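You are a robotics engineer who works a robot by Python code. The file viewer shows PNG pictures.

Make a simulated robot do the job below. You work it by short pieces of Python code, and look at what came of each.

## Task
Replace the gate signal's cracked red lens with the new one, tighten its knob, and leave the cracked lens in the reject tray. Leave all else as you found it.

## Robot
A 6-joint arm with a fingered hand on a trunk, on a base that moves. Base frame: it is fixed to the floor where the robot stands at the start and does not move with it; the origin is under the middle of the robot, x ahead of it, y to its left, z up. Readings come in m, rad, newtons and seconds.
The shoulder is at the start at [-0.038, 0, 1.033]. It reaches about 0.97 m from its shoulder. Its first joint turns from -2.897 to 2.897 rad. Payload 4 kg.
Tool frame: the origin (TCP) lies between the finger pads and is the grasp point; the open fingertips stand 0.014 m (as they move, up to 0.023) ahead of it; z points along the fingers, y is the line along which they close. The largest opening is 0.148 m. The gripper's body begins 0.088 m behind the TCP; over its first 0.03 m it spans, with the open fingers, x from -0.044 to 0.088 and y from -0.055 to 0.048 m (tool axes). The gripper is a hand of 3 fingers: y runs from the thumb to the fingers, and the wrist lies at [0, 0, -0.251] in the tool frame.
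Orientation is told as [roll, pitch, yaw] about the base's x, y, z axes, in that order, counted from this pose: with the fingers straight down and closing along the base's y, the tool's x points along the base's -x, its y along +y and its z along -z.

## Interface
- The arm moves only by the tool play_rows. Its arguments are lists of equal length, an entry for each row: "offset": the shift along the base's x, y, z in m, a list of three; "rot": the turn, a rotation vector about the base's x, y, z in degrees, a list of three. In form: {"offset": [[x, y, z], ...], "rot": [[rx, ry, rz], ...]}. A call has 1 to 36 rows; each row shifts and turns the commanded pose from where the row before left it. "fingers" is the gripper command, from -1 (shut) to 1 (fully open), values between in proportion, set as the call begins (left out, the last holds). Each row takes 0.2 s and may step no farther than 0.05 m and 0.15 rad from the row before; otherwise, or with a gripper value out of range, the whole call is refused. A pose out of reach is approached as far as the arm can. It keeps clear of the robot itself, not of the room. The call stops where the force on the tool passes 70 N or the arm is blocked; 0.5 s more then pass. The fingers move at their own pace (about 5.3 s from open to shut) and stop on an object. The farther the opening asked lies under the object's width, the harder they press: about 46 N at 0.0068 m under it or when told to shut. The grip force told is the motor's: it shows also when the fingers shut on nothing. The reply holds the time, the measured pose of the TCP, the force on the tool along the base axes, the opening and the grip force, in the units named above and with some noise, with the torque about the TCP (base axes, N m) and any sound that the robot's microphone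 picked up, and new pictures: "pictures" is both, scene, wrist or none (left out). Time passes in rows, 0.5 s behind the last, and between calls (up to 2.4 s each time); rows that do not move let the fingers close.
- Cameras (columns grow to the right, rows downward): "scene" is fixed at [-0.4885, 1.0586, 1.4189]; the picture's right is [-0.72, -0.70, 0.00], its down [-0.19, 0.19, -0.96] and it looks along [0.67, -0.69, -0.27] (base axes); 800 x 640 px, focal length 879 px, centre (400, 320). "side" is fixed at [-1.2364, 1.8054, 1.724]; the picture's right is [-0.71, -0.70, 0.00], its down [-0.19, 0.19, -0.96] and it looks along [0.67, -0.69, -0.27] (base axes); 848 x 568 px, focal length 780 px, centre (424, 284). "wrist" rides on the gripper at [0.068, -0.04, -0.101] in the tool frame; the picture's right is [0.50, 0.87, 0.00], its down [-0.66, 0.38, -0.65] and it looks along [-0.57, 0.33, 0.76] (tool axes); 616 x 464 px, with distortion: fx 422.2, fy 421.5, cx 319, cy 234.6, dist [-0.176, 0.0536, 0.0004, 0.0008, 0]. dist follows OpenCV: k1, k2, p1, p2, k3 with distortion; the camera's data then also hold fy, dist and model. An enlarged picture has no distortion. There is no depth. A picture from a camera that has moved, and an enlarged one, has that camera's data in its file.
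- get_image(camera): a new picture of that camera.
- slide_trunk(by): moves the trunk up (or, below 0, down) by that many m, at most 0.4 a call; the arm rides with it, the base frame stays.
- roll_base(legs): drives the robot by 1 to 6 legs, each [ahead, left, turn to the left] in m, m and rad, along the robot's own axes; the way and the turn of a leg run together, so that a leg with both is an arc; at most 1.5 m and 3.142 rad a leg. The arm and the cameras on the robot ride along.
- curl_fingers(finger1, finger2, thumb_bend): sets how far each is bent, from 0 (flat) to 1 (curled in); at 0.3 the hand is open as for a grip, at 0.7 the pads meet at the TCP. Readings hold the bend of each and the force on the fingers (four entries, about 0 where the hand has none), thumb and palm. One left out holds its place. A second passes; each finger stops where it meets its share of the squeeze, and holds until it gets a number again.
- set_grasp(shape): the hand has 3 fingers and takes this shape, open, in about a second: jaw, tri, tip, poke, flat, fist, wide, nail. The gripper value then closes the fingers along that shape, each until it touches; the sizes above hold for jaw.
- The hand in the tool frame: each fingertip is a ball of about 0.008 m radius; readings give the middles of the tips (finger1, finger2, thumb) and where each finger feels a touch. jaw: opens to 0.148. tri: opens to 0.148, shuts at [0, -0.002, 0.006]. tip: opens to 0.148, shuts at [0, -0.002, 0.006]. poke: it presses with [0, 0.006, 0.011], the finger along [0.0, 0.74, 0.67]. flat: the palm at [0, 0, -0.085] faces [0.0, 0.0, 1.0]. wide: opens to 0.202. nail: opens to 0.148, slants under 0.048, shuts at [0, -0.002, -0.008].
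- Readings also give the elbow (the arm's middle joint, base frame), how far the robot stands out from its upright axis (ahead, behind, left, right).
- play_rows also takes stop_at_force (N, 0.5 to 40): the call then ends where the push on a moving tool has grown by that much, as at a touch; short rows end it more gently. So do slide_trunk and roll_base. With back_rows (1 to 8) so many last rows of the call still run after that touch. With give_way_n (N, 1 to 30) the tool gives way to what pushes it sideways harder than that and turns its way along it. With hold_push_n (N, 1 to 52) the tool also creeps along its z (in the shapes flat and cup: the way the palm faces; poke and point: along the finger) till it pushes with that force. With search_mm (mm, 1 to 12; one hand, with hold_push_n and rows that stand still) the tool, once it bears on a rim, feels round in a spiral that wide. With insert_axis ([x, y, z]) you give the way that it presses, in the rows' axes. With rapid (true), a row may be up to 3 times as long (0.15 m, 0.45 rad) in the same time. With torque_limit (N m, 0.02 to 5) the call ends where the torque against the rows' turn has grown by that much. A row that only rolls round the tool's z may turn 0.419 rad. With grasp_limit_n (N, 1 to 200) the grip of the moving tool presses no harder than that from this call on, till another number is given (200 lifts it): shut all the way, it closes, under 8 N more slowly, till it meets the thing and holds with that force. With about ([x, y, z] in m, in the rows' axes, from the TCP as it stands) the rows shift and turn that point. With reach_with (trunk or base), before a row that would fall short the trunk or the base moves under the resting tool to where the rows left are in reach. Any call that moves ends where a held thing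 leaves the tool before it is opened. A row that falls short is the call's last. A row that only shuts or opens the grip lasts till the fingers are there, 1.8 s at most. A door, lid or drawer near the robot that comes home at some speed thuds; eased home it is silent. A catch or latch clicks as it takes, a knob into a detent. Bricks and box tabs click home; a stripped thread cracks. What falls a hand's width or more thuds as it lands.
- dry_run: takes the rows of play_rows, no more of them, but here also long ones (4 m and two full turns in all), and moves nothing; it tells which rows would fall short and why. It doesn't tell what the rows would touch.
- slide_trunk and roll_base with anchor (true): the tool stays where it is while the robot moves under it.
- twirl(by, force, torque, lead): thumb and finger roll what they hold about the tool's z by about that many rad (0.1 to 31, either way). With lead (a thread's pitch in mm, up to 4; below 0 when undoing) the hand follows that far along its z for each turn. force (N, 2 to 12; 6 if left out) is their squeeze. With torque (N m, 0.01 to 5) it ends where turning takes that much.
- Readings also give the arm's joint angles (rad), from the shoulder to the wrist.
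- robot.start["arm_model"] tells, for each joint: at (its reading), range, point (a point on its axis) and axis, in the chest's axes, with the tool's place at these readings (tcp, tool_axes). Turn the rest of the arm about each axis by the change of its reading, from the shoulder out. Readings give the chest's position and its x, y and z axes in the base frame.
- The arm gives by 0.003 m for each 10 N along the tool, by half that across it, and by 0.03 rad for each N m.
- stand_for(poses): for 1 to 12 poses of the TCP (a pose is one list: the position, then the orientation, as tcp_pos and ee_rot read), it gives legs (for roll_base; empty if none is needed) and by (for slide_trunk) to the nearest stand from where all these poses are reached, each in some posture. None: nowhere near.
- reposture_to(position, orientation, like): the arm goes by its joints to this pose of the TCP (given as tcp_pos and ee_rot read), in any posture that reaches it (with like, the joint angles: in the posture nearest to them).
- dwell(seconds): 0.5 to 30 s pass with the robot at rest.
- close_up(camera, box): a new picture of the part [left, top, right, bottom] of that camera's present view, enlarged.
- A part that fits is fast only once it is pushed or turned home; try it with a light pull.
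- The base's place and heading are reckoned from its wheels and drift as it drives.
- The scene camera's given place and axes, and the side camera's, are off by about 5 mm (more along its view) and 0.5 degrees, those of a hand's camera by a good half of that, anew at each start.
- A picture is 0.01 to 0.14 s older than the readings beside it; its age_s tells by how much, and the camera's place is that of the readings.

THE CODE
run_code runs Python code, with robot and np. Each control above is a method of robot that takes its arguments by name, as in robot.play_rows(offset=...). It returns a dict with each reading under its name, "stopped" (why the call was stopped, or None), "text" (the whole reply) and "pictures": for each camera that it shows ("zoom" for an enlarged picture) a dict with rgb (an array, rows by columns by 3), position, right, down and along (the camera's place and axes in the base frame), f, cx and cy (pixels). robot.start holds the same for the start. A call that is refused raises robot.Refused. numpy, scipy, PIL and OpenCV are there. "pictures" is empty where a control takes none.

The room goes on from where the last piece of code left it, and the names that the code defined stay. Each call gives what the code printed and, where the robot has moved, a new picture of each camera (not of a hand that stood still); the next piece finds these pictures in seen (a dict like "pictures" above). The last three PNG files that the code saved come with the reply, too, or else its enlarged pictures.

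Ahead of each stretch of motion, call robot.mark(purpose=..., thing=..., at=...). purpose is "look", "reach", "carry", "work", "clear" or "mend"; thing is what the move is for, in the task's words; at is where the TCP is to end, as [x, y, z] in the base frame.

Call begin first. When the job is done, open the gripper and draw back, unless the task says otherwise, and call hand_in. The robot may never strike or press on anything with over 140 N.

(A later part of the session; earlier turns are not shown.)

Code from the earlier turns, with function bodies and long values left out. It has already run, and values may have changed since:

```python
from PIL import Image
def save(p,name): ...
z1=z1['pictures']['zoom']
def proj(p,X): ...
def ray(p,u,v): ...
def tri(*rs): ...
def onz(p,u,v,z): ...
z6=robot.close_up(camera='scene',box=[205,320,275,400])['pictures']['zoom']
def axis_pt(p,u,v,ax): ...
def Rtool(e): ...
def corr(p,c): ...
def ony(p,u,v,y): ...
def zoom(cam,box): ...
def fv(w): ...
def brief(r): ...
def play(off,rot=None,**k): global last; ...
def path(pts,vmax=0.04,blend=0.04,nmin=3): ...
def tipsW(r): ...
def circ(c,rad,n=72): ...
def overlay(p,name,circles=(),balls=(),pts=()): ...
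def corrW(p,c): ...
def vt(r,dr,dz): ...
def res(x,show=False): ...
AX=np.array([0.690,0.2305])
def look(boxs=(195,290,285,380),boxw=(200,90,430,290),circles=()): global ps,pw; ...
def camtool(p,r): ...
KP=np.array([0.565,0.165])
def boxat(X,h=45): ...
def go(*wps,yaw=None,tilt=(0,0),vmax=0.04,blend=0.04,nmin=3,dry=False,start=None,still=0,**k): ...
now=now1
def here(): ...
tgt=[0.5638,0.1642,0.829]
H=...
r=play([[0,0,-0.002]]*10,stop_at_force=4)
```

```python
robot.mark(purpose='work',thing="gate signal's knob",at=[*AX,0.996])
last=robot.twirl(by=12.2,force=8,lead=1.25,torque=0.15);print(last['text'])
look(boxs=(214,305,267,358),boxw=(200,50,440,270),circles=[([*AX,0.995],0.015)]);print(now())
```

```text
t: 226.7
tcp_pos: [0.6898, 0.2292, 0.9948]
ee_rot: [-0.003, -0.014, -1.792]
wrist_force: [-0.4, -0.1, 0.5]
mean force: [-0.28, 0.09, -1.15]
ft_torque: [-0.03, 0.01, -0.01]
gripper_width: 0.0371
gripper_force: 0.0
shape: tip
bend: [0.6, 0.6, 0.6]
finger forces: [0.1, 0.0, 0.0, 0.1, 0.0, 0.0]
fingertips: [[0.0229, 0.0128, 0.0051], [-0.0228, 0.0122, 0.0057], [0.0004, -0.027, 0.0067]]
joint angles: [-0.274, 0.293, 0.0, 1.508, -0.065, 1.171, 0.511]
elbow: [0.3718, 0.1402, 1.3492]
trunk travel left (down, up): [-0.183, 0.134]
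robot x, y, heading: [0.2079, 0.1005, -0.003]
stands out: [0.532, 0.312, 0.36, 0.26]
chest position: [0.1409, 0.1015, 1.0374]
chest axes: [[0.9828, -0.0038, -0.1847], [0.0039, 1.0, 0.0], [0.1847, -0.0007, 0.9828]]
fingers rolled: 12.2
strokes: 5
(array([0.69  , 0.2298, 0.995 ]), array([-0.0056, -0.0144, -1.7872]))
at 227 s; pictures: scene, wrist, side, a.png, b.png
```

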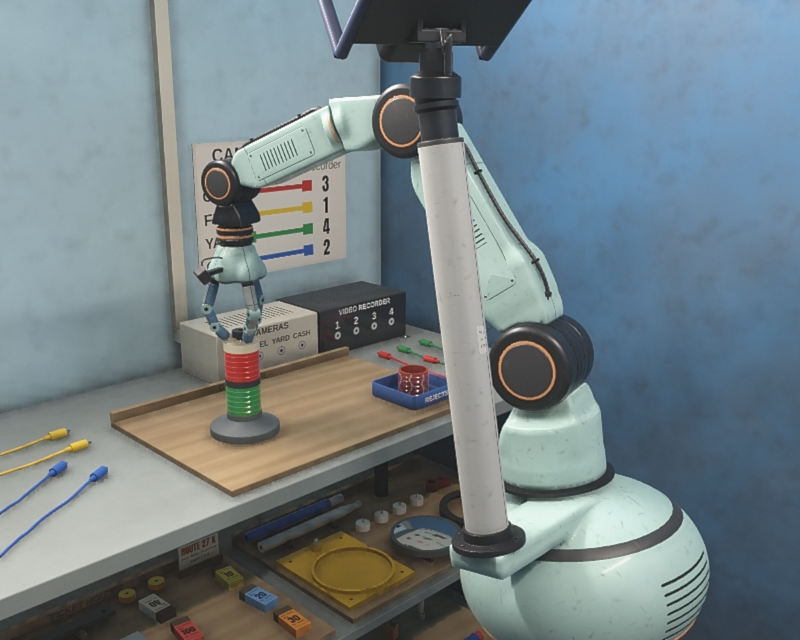

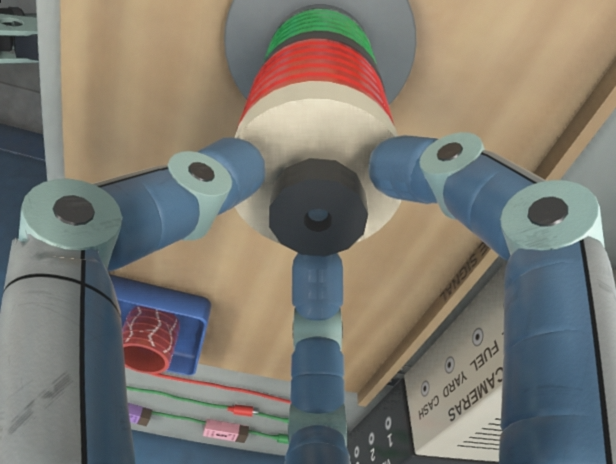

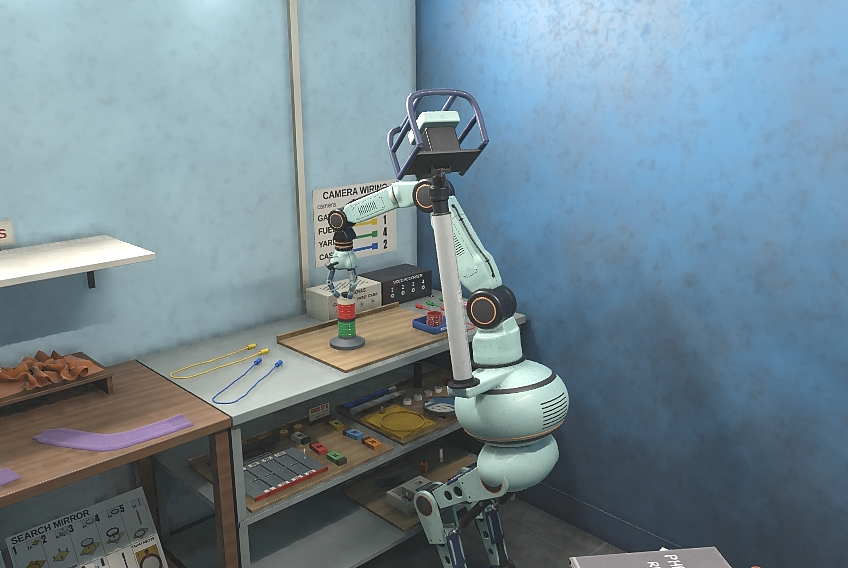

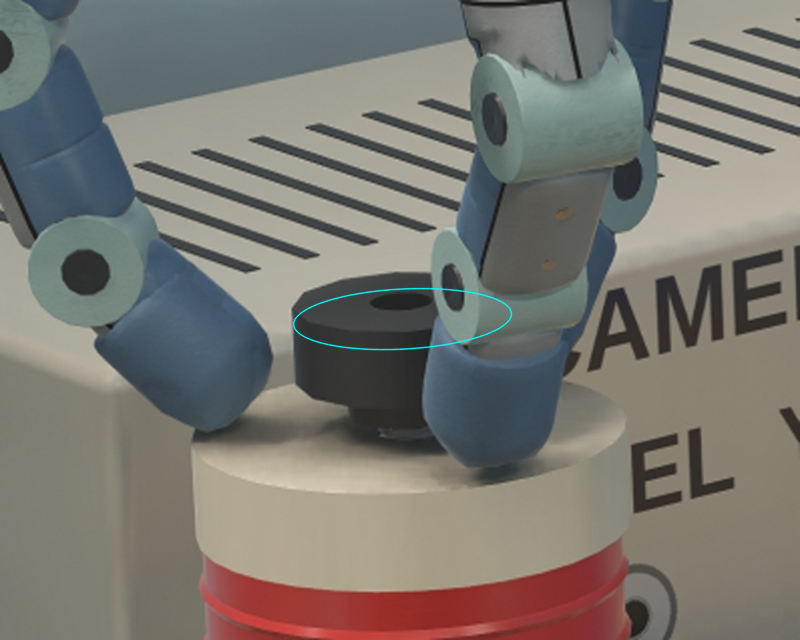

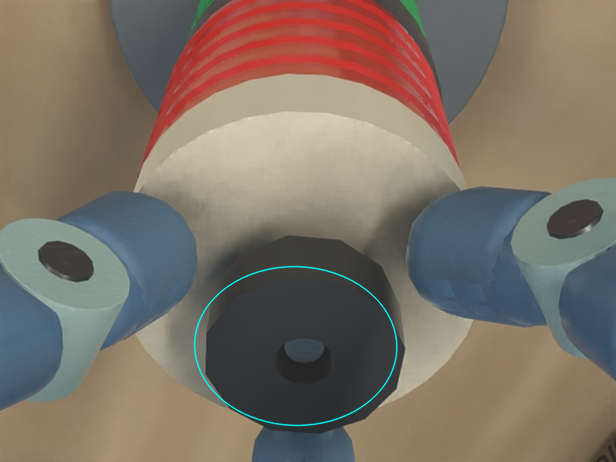

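```python
pre=zoom('scene',[190,315,330,455])
robot.mark(purpose='work',thing="gate signal's knob",at=[*AX,0.995])
last=robot.twirl(by=15.7,force=10,lead=0.1,torque=0.15);print(last['text'])
look(boxs=(214,305,267,358),boxw=(200,50,440,270),circles=[([*AX,0.995],0.015)]);print(now())
```

```text
t: 274.2
tcp_pos: [0.6898, 0.2302, 0.9921]
ee_rot: [-0.002, -0.007, -3.086]
wrist_force: [-0.5, 0.4, 1.0]
mean force: [-0.86, 0.62, 0.15]
ft_torque: [0.01, 0.0, 0.0]
gripper_width: 0.0323
gripper_force: 0.1
shape: tip
bend: [0.61, 0.62, 0.62]
finger forces: [0.2, 0.0, 0.1, 0.1, 0.1, 0.1]
fingertips: [[0.0216, 0.0097, 0.0046], [-0.0194, 0.0123, 0.0061], [-0.0002, -0.0221, 0.006]]
touch: [[0.0192, 0.0129, 0.0149], -, -]
joint angles: [-0.269, 0.295, 0.0, 1.513, -0.051, 1.164, 1.796]
elbow: [0.3728, 0.1371, 1.3455]
trunk travel left (down, up): [-0.183, 0.134]
robot x, y, heading: [0.2079, 0.1005, -0.003]
stands out: [0.573, 0.312, 0.36, 0.26]
chest position: [0.1409, 0.1015, 1.0374]
chest axes: [[0.9828, -0.0039, -0.1847], [0.004, 1.0, 0.0], [0.1847, -0.0007, 0.9828]]
fingers rolled: 13.928
strokes: 7
stopped: the twist at the wrist rose to the torque asked for
(array([0.6899, 0.2301, 0.9925]), array([-0.0004, -0.0116, -3.0821]))
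at 274 s; pictures: scene, wrist, side, a.png, b.png
```

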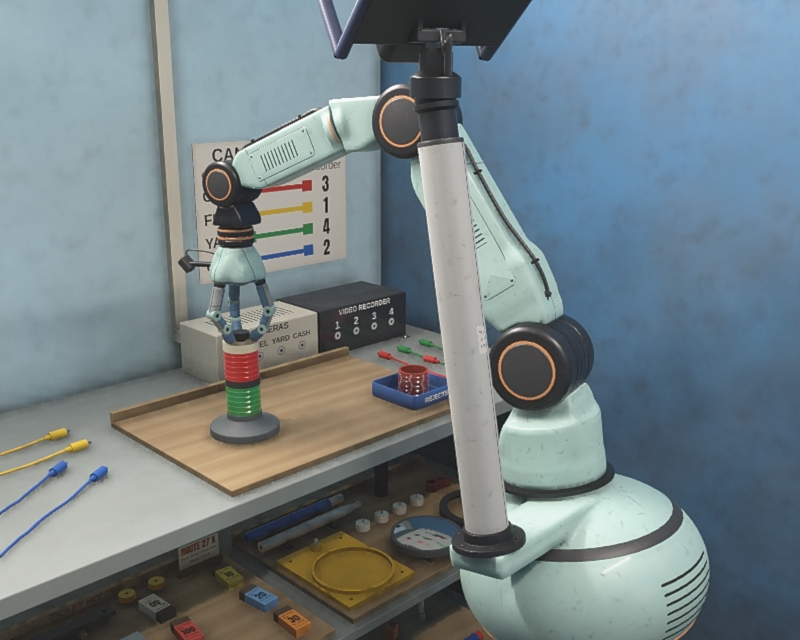

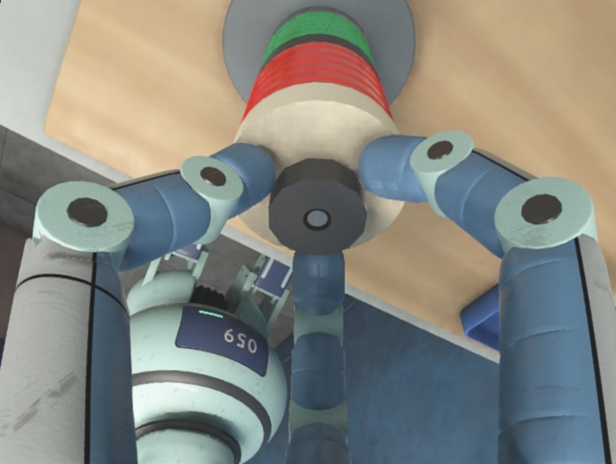

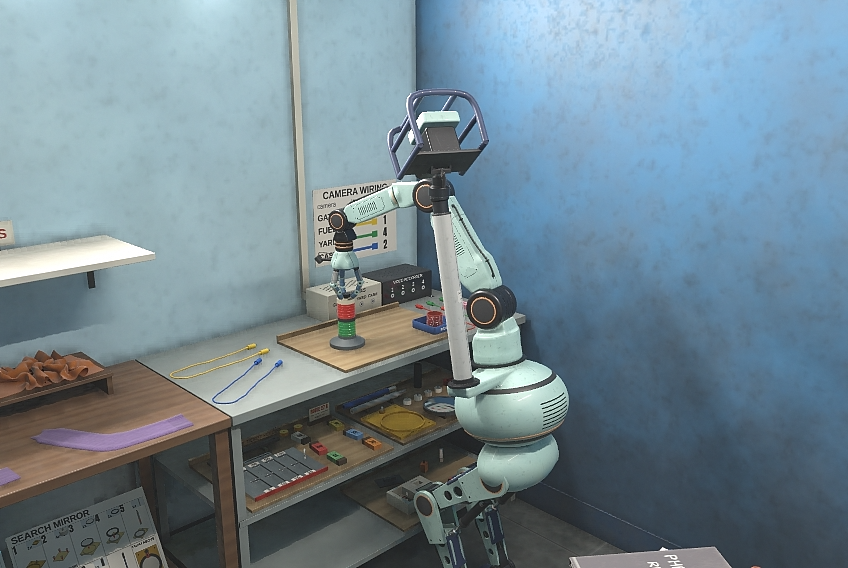

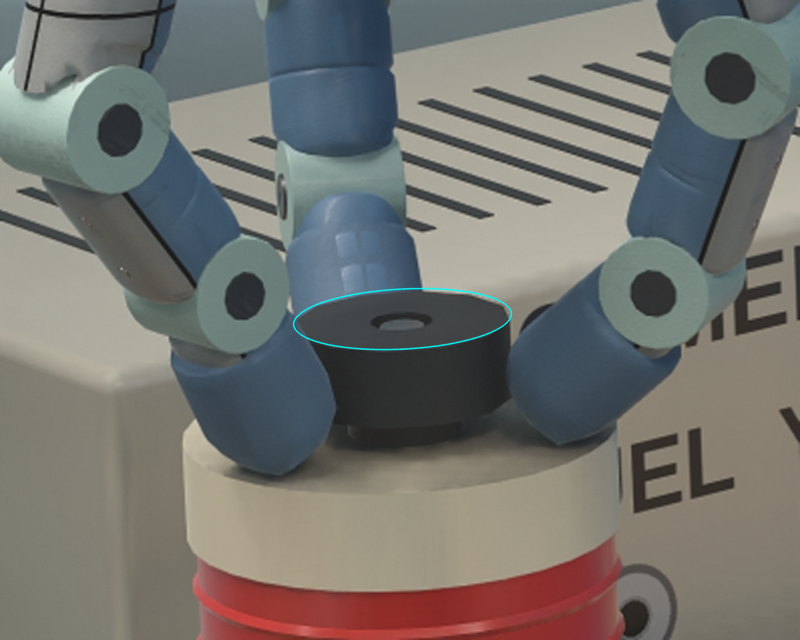

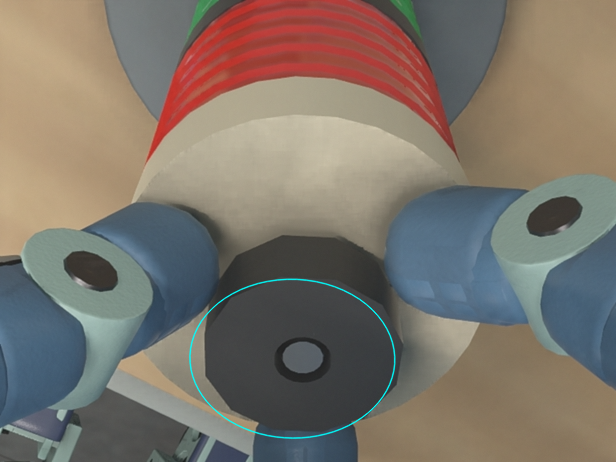

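```python
n6=zoom('scene',[205,320,275,400])
A=np.concatenate([z6['rgb'][50:290,250:570],n6['rgb'][50:290,250:570]],axis=1)
Image.fromarray(A).resize((1920,720),Image.BICUBIC).save('a.png')
n1=zoom('scene',[190,315,330,455]);save(n1,'b.png')
Image.fromarray((0.5*n1['rgb']+0.5*z1['rgb']).astype(np.uint8)).save('c.png')
```

```text
at 274 s; pictures: a.png, b.png, c.png
```

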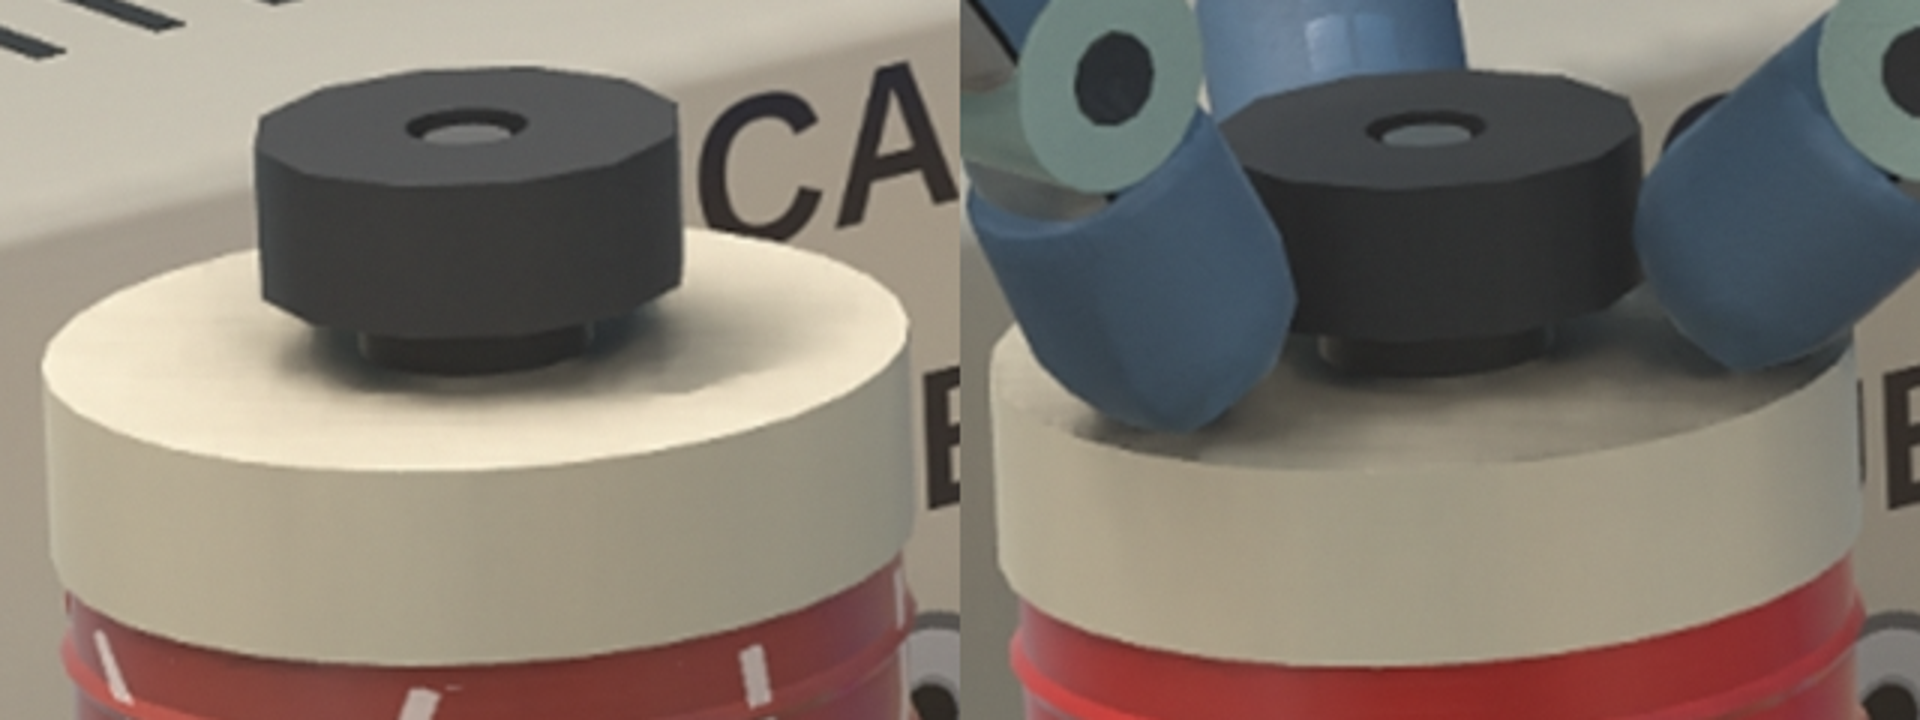

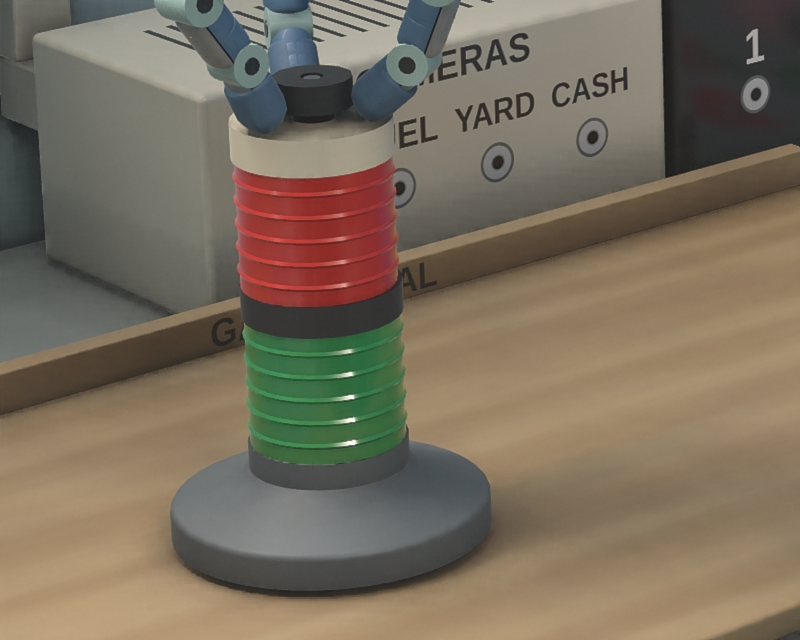

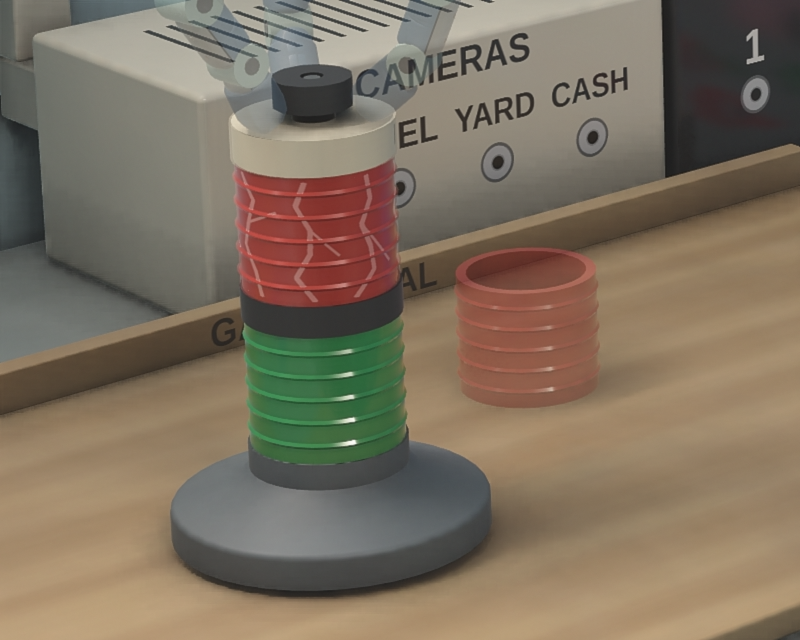

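```python
robot.mark(purpose='work',thing="gate signal's knob",at=[*AX,0.9958])
r=play([[0,0,0.0035]]);brief(r)
r=play([[0,0,0]],fingers=fv(0.015),grasp_limit_n=14);print(r['text'])
k0=zoom('scene',[214,305,267,358])
r=play([[0,0,0]]*24,[[0,0,-2.0]]*24,torque_limit=0.18);print(r['text'])
k1=zoom('scene',[214,305,267,358]);save(k0,'a.png');save(k1,'b.png')
```

```text
{'stopped': None, 't': 274.9, 'tcp_pos': [0.6901, 0.2299, 0.9961], 'ee_rot': [-0.001, -0.009, -3.083], 'wrist_force': [-0.1, -0.7, -0.2], 'ft_torque': [0.03, -0.03, -0.01], 'gripper_width': 0.034, 'gripper_force': 0.1, 'finger forces': [0.0, 0.0, 0.0, 0.0, 0.1, 0.0], 'fingertips': [[0.0217, 0.0105, 0.0058], [-0.0194, 0.0123, 0.0061], [0.0004, -0.0236, 0.0062]], 'joint angles': [-0.271, 0.293, 0.0, 1.508, -0.051, 1.171, 1.796]}
t: 275.7
tcp_pos: [0.69, 0.2302, 0.9959]
ee_rot: [-0.001, -0.009, -3.083]
wrist_force: [-0.8, 0.0, -0.8]
mean force: [0.08, -0.11, 0.3]
ft_torque: [-0.01, 0.02, 0.02]
gripper_width: 0.0247
gripper_force: 9.6
shape: tip
bend: [0.64, 0.64, 0.63]
finger forces: [7.4, 7.0, 0.0, 0.1, 7.8, 0.0]
fingertips: [[0.0178, 0.0101, 0.0064], [-0.0167, 0.01, 0.0041], [0.0001, -0.0201, 0.0056]]
touch: [[0.0133, 0.0083, 0.0068], [-0.0116, 0.008, 0.0056], [0.0023, -0.0143, 0.0062]]
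joint angles: [-0.271, 0.293, 0.0, 1.508, -0.051, 1.171, 1.796]
elbow: [0.3733, 0.1378, 1.348]
joints allow a turn about the tool's z of: [1.222, -4.712]
trunk travel left (down, up): [-0.183, 0.134]
robot x, y, heading: [0.2079, 0.1006, -0.003]
stands out: [0.573, 0.312, 0.36, 0.26]
chest position: [0.1409, 0.1016, 1.0374]
chest axes: [[0.9828, -0.0038, -0.1846], [0.0039, 1.0, -0.0001], [0.1846, -0.0006, 0.9828]]
t: 279.3
tcp_pos: [0.6915, 0.2303, 0.9942]
ee_rot: [-0.003, -0.011, 2.836]
wrist_force: [3.0, -0.5, -0.7]
ft_torque: [-0.02, 0.02, 0.25]
gripper_width: 0.0266
gripper_force: 13.6
shape: tip
bend: [0.65, 0.64, 0.63]
finger forces: [12.5, 14.7, 0.0, 0.1, 10.2, 0.1]
fingertips: [[0.0162, 0.0094, 0.0045], [-0.0167, 0.0112, 0.0057], [0.0002, -0.0184, 0.0058]]
touch: [[0.0108, 0.0079, 0.0055], [-0.013, 0.0079, 0.0052], [-0.0007, -0.0131, 0.0047]]
joint angles: [-0.267, 0.295, 0.0, 1.504, -0.044, 1.169, 2.152]
elbow: [0.3697, 0.1384, 1.3475]
joints allow a turn about the tool's z of: [0.698, -5.061]
trunk travel left (down, up): [-0.183, 0.134]
robot x, y, heading: [0.2079, 0.1005, -0.003]
stands out: [0.588, 0.311, 0.36, 0.26]
chest position: [0.1413, 0.1014, 1.0374]
chest axes: [[0.9827, -0.0038, -0.1851], [0.0039, 1.0, 0.0001], [0.1851, -0.0008, 0.9827]]
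stopped in row 12: the torque grew by the amount asked; the commanded pose is now the measured one
at 279 s; pictures: scene, wrist, side, a.png, b.png
```

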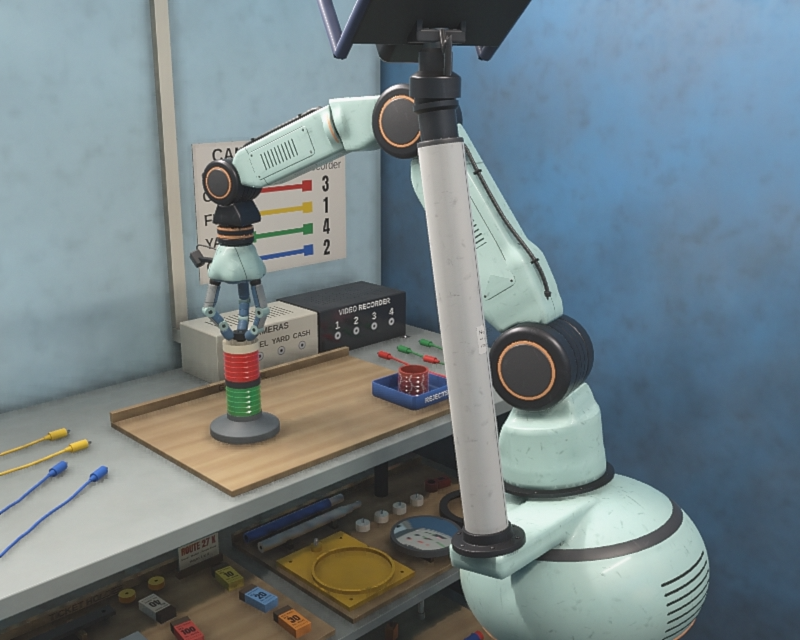

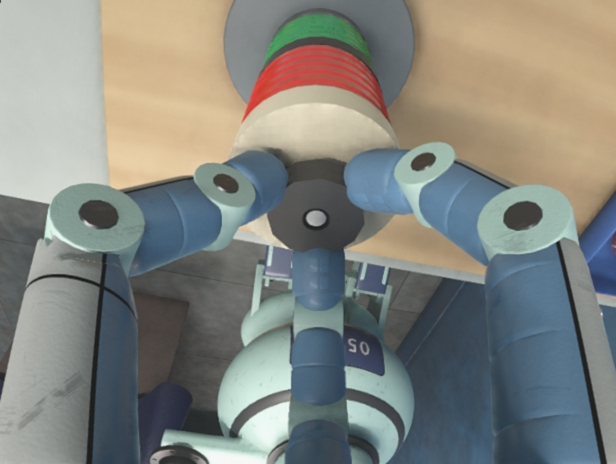

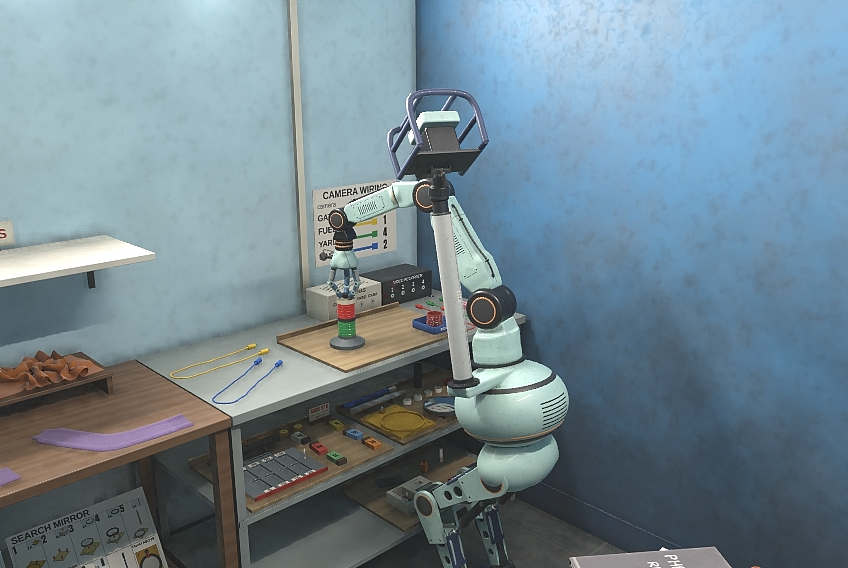

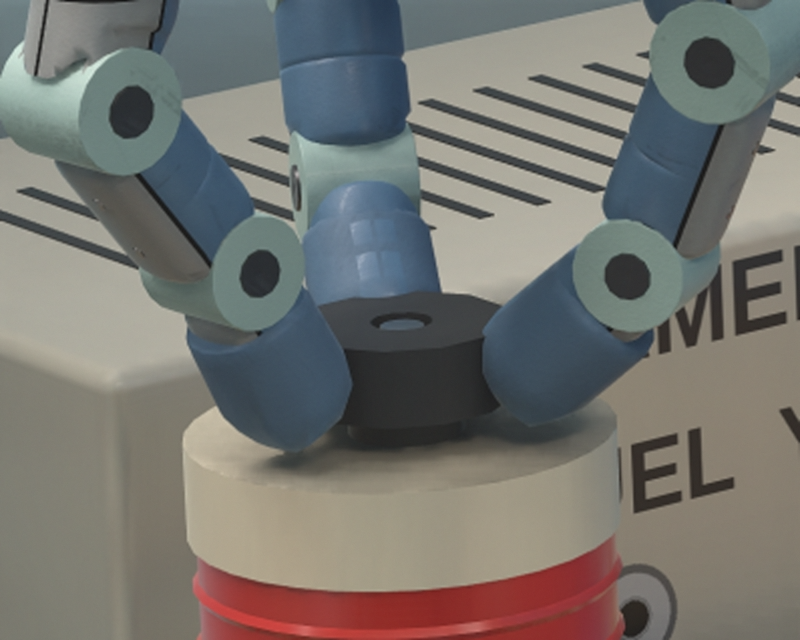

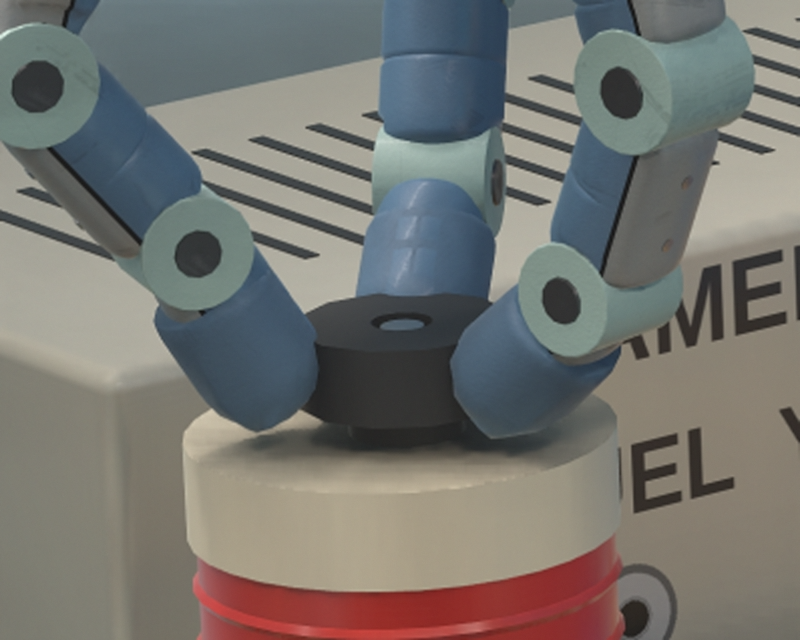

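```python
H=here()
robot.mark(purpose='clear',thing="gate signal's knob",at=[0.58,0.12,1.10])
r=play([[0,0,0]],fingers=fv(0.055));brief(r)
r=go([*H[:2],1.09],[0.58,0.12,1.10],blend=0.045,vmax=0.022,start=here(),fingers=1);print(r['text'])
f1=zoom('scene',[190,315,330,455]);f2=zoom('scene',[360,345,470,425]);n6=zoom('scene',[205,320,275,400])
save(f1,'a.png');save(f2,'b.png')
Image.fromarray(np.concatenate([z6['rgb'][40:640,240:590],n6['rgb'][40:640,240:590]],axis=1)).save('c.png')
```

```text
{'stopped': None, 't': 280.4, 'tcp_pos': [0.6902, 0.2296, 0.9955], 'ee_rot': [-0.002, -0.011, 2.829], 'wrist_force': [-0.2, 0.2, 0.9], 'ft_torque': [0.03, -0.01, -0.01], 'gripper_width': 0.0575, 'gripper_force': 0.1, 'finger forces': [0.1, 0.1, 0.0, 0.0, 0.0, 0.1], 'fingertips': [[0.0317, 0.0177, 0.0045], [-0.0309, 0.0181, 0.005], [0.0003, -0.0352, 0.0046]], 'joint angles': [-0.267, 0.293, 0.0, 1.506, -0.044, 1.169, 2.159]}
t: 284.2
tcp_pos: [0.5801, 0.12, 1.0998]
ee_rot: [-0.002, -0.01, 2.829]
wrist_force: [0.3, 0.4, -0.7]
ft_torque: [-0.01, 0.03, 0.0]
gripper_width: 0.1473
gripper_force: 0.0
shape: tip
bend: [0.3, 0.3, 0.3]
finger forces: [0.0, 0.1, 0.0, 0.0, 0.0, 0.1]
fingertips: [[0.0712, 0.0407, 0.0062], [-0.0706, 0.0418, 0.0056], [0.0005, -0.0823, 0.0055]]
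joint angles: [-0.052, -0.108, 0.0, 1.754, -0.003, 1.318, 1.93]
elbow: [0.2368, 0.1025, 1.4015]
joints allow a turn about the tool's z of: [1.047, -4.887]
trunk travel left (down, up): [-0.183, 0.134]
robot x, y, heading: [0.2079, 0.1005, -0.003]
stands out: [0.476, 0.312, 0.36, 0.26]
chest position: [0.1408, 0.1015, 1.0374]
chest axes: [[0.9828, -0.0038, -0.1846], [0.0039, 1.0, 0.0], [0.1846, -0.0007, 0.9828]]
at 284 s; pictures: scene, wrist, side, a.png, b.png, c.png
```

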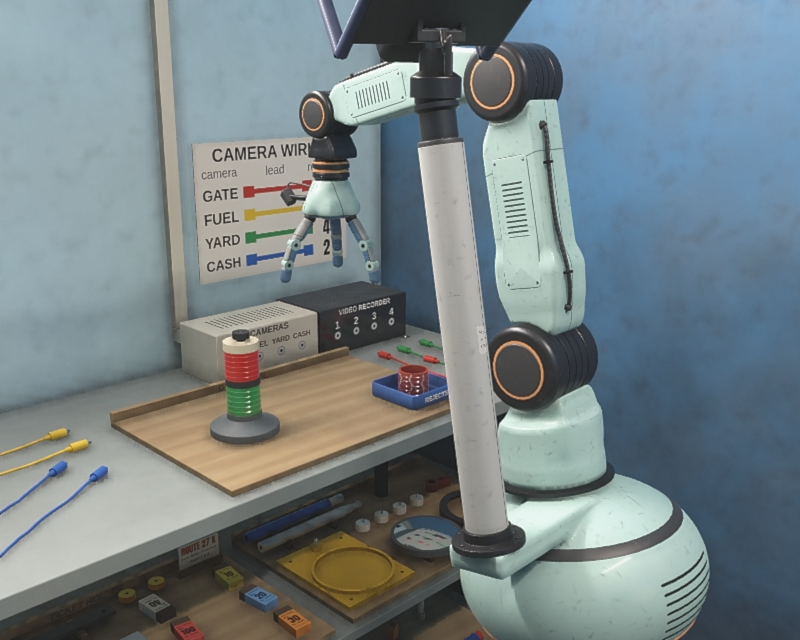

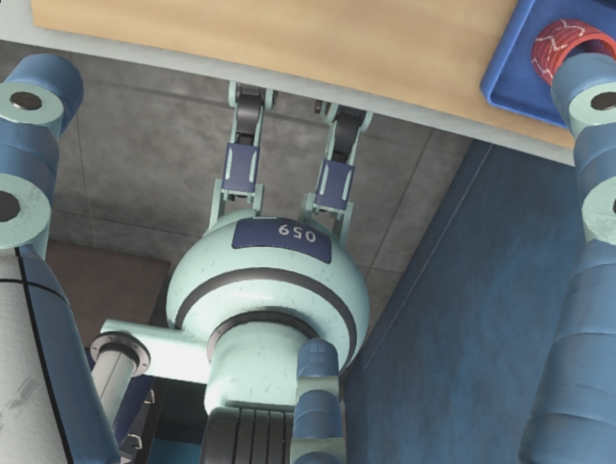

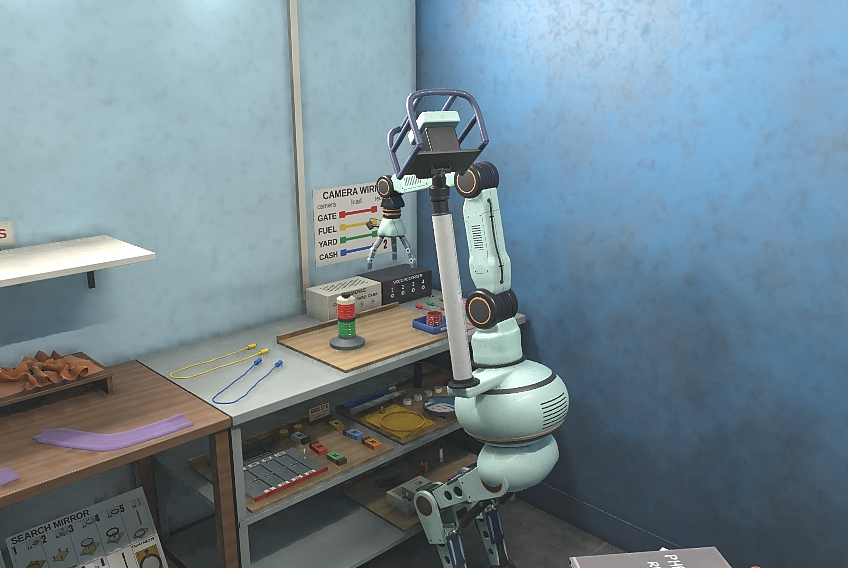

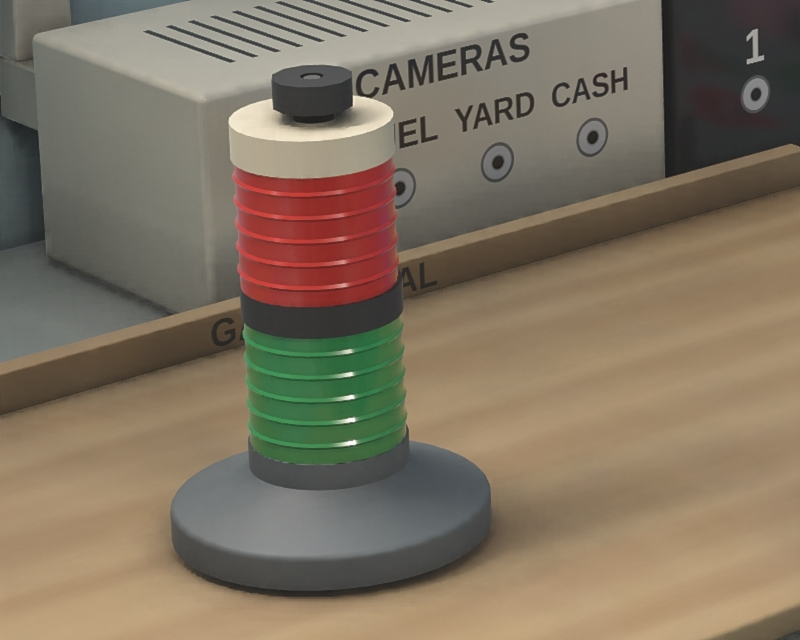

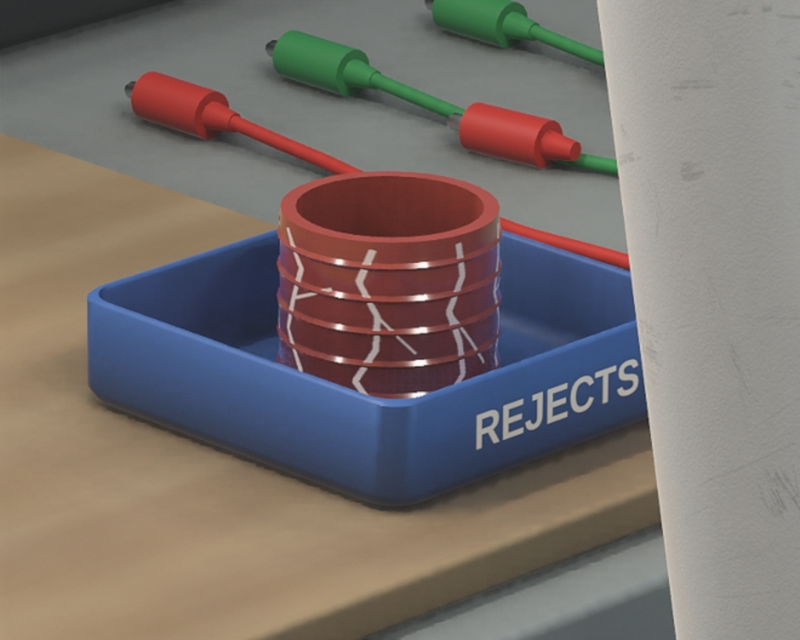

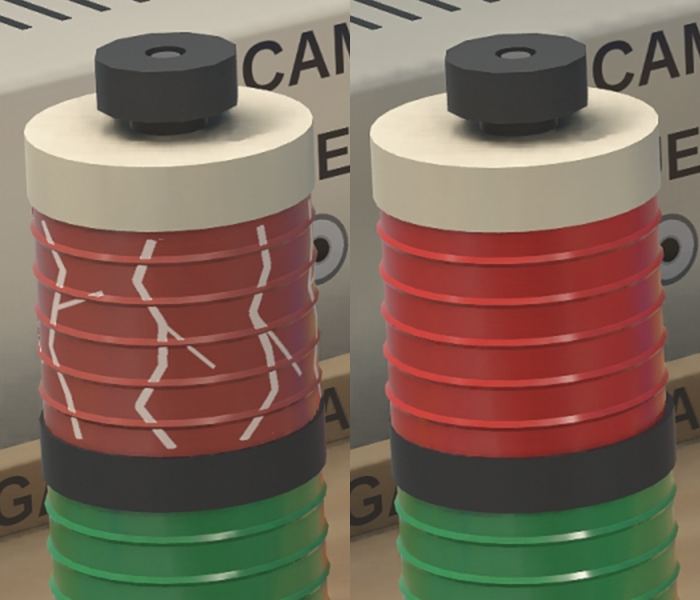

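Request:
hand_in()

```text
Handed in.
```

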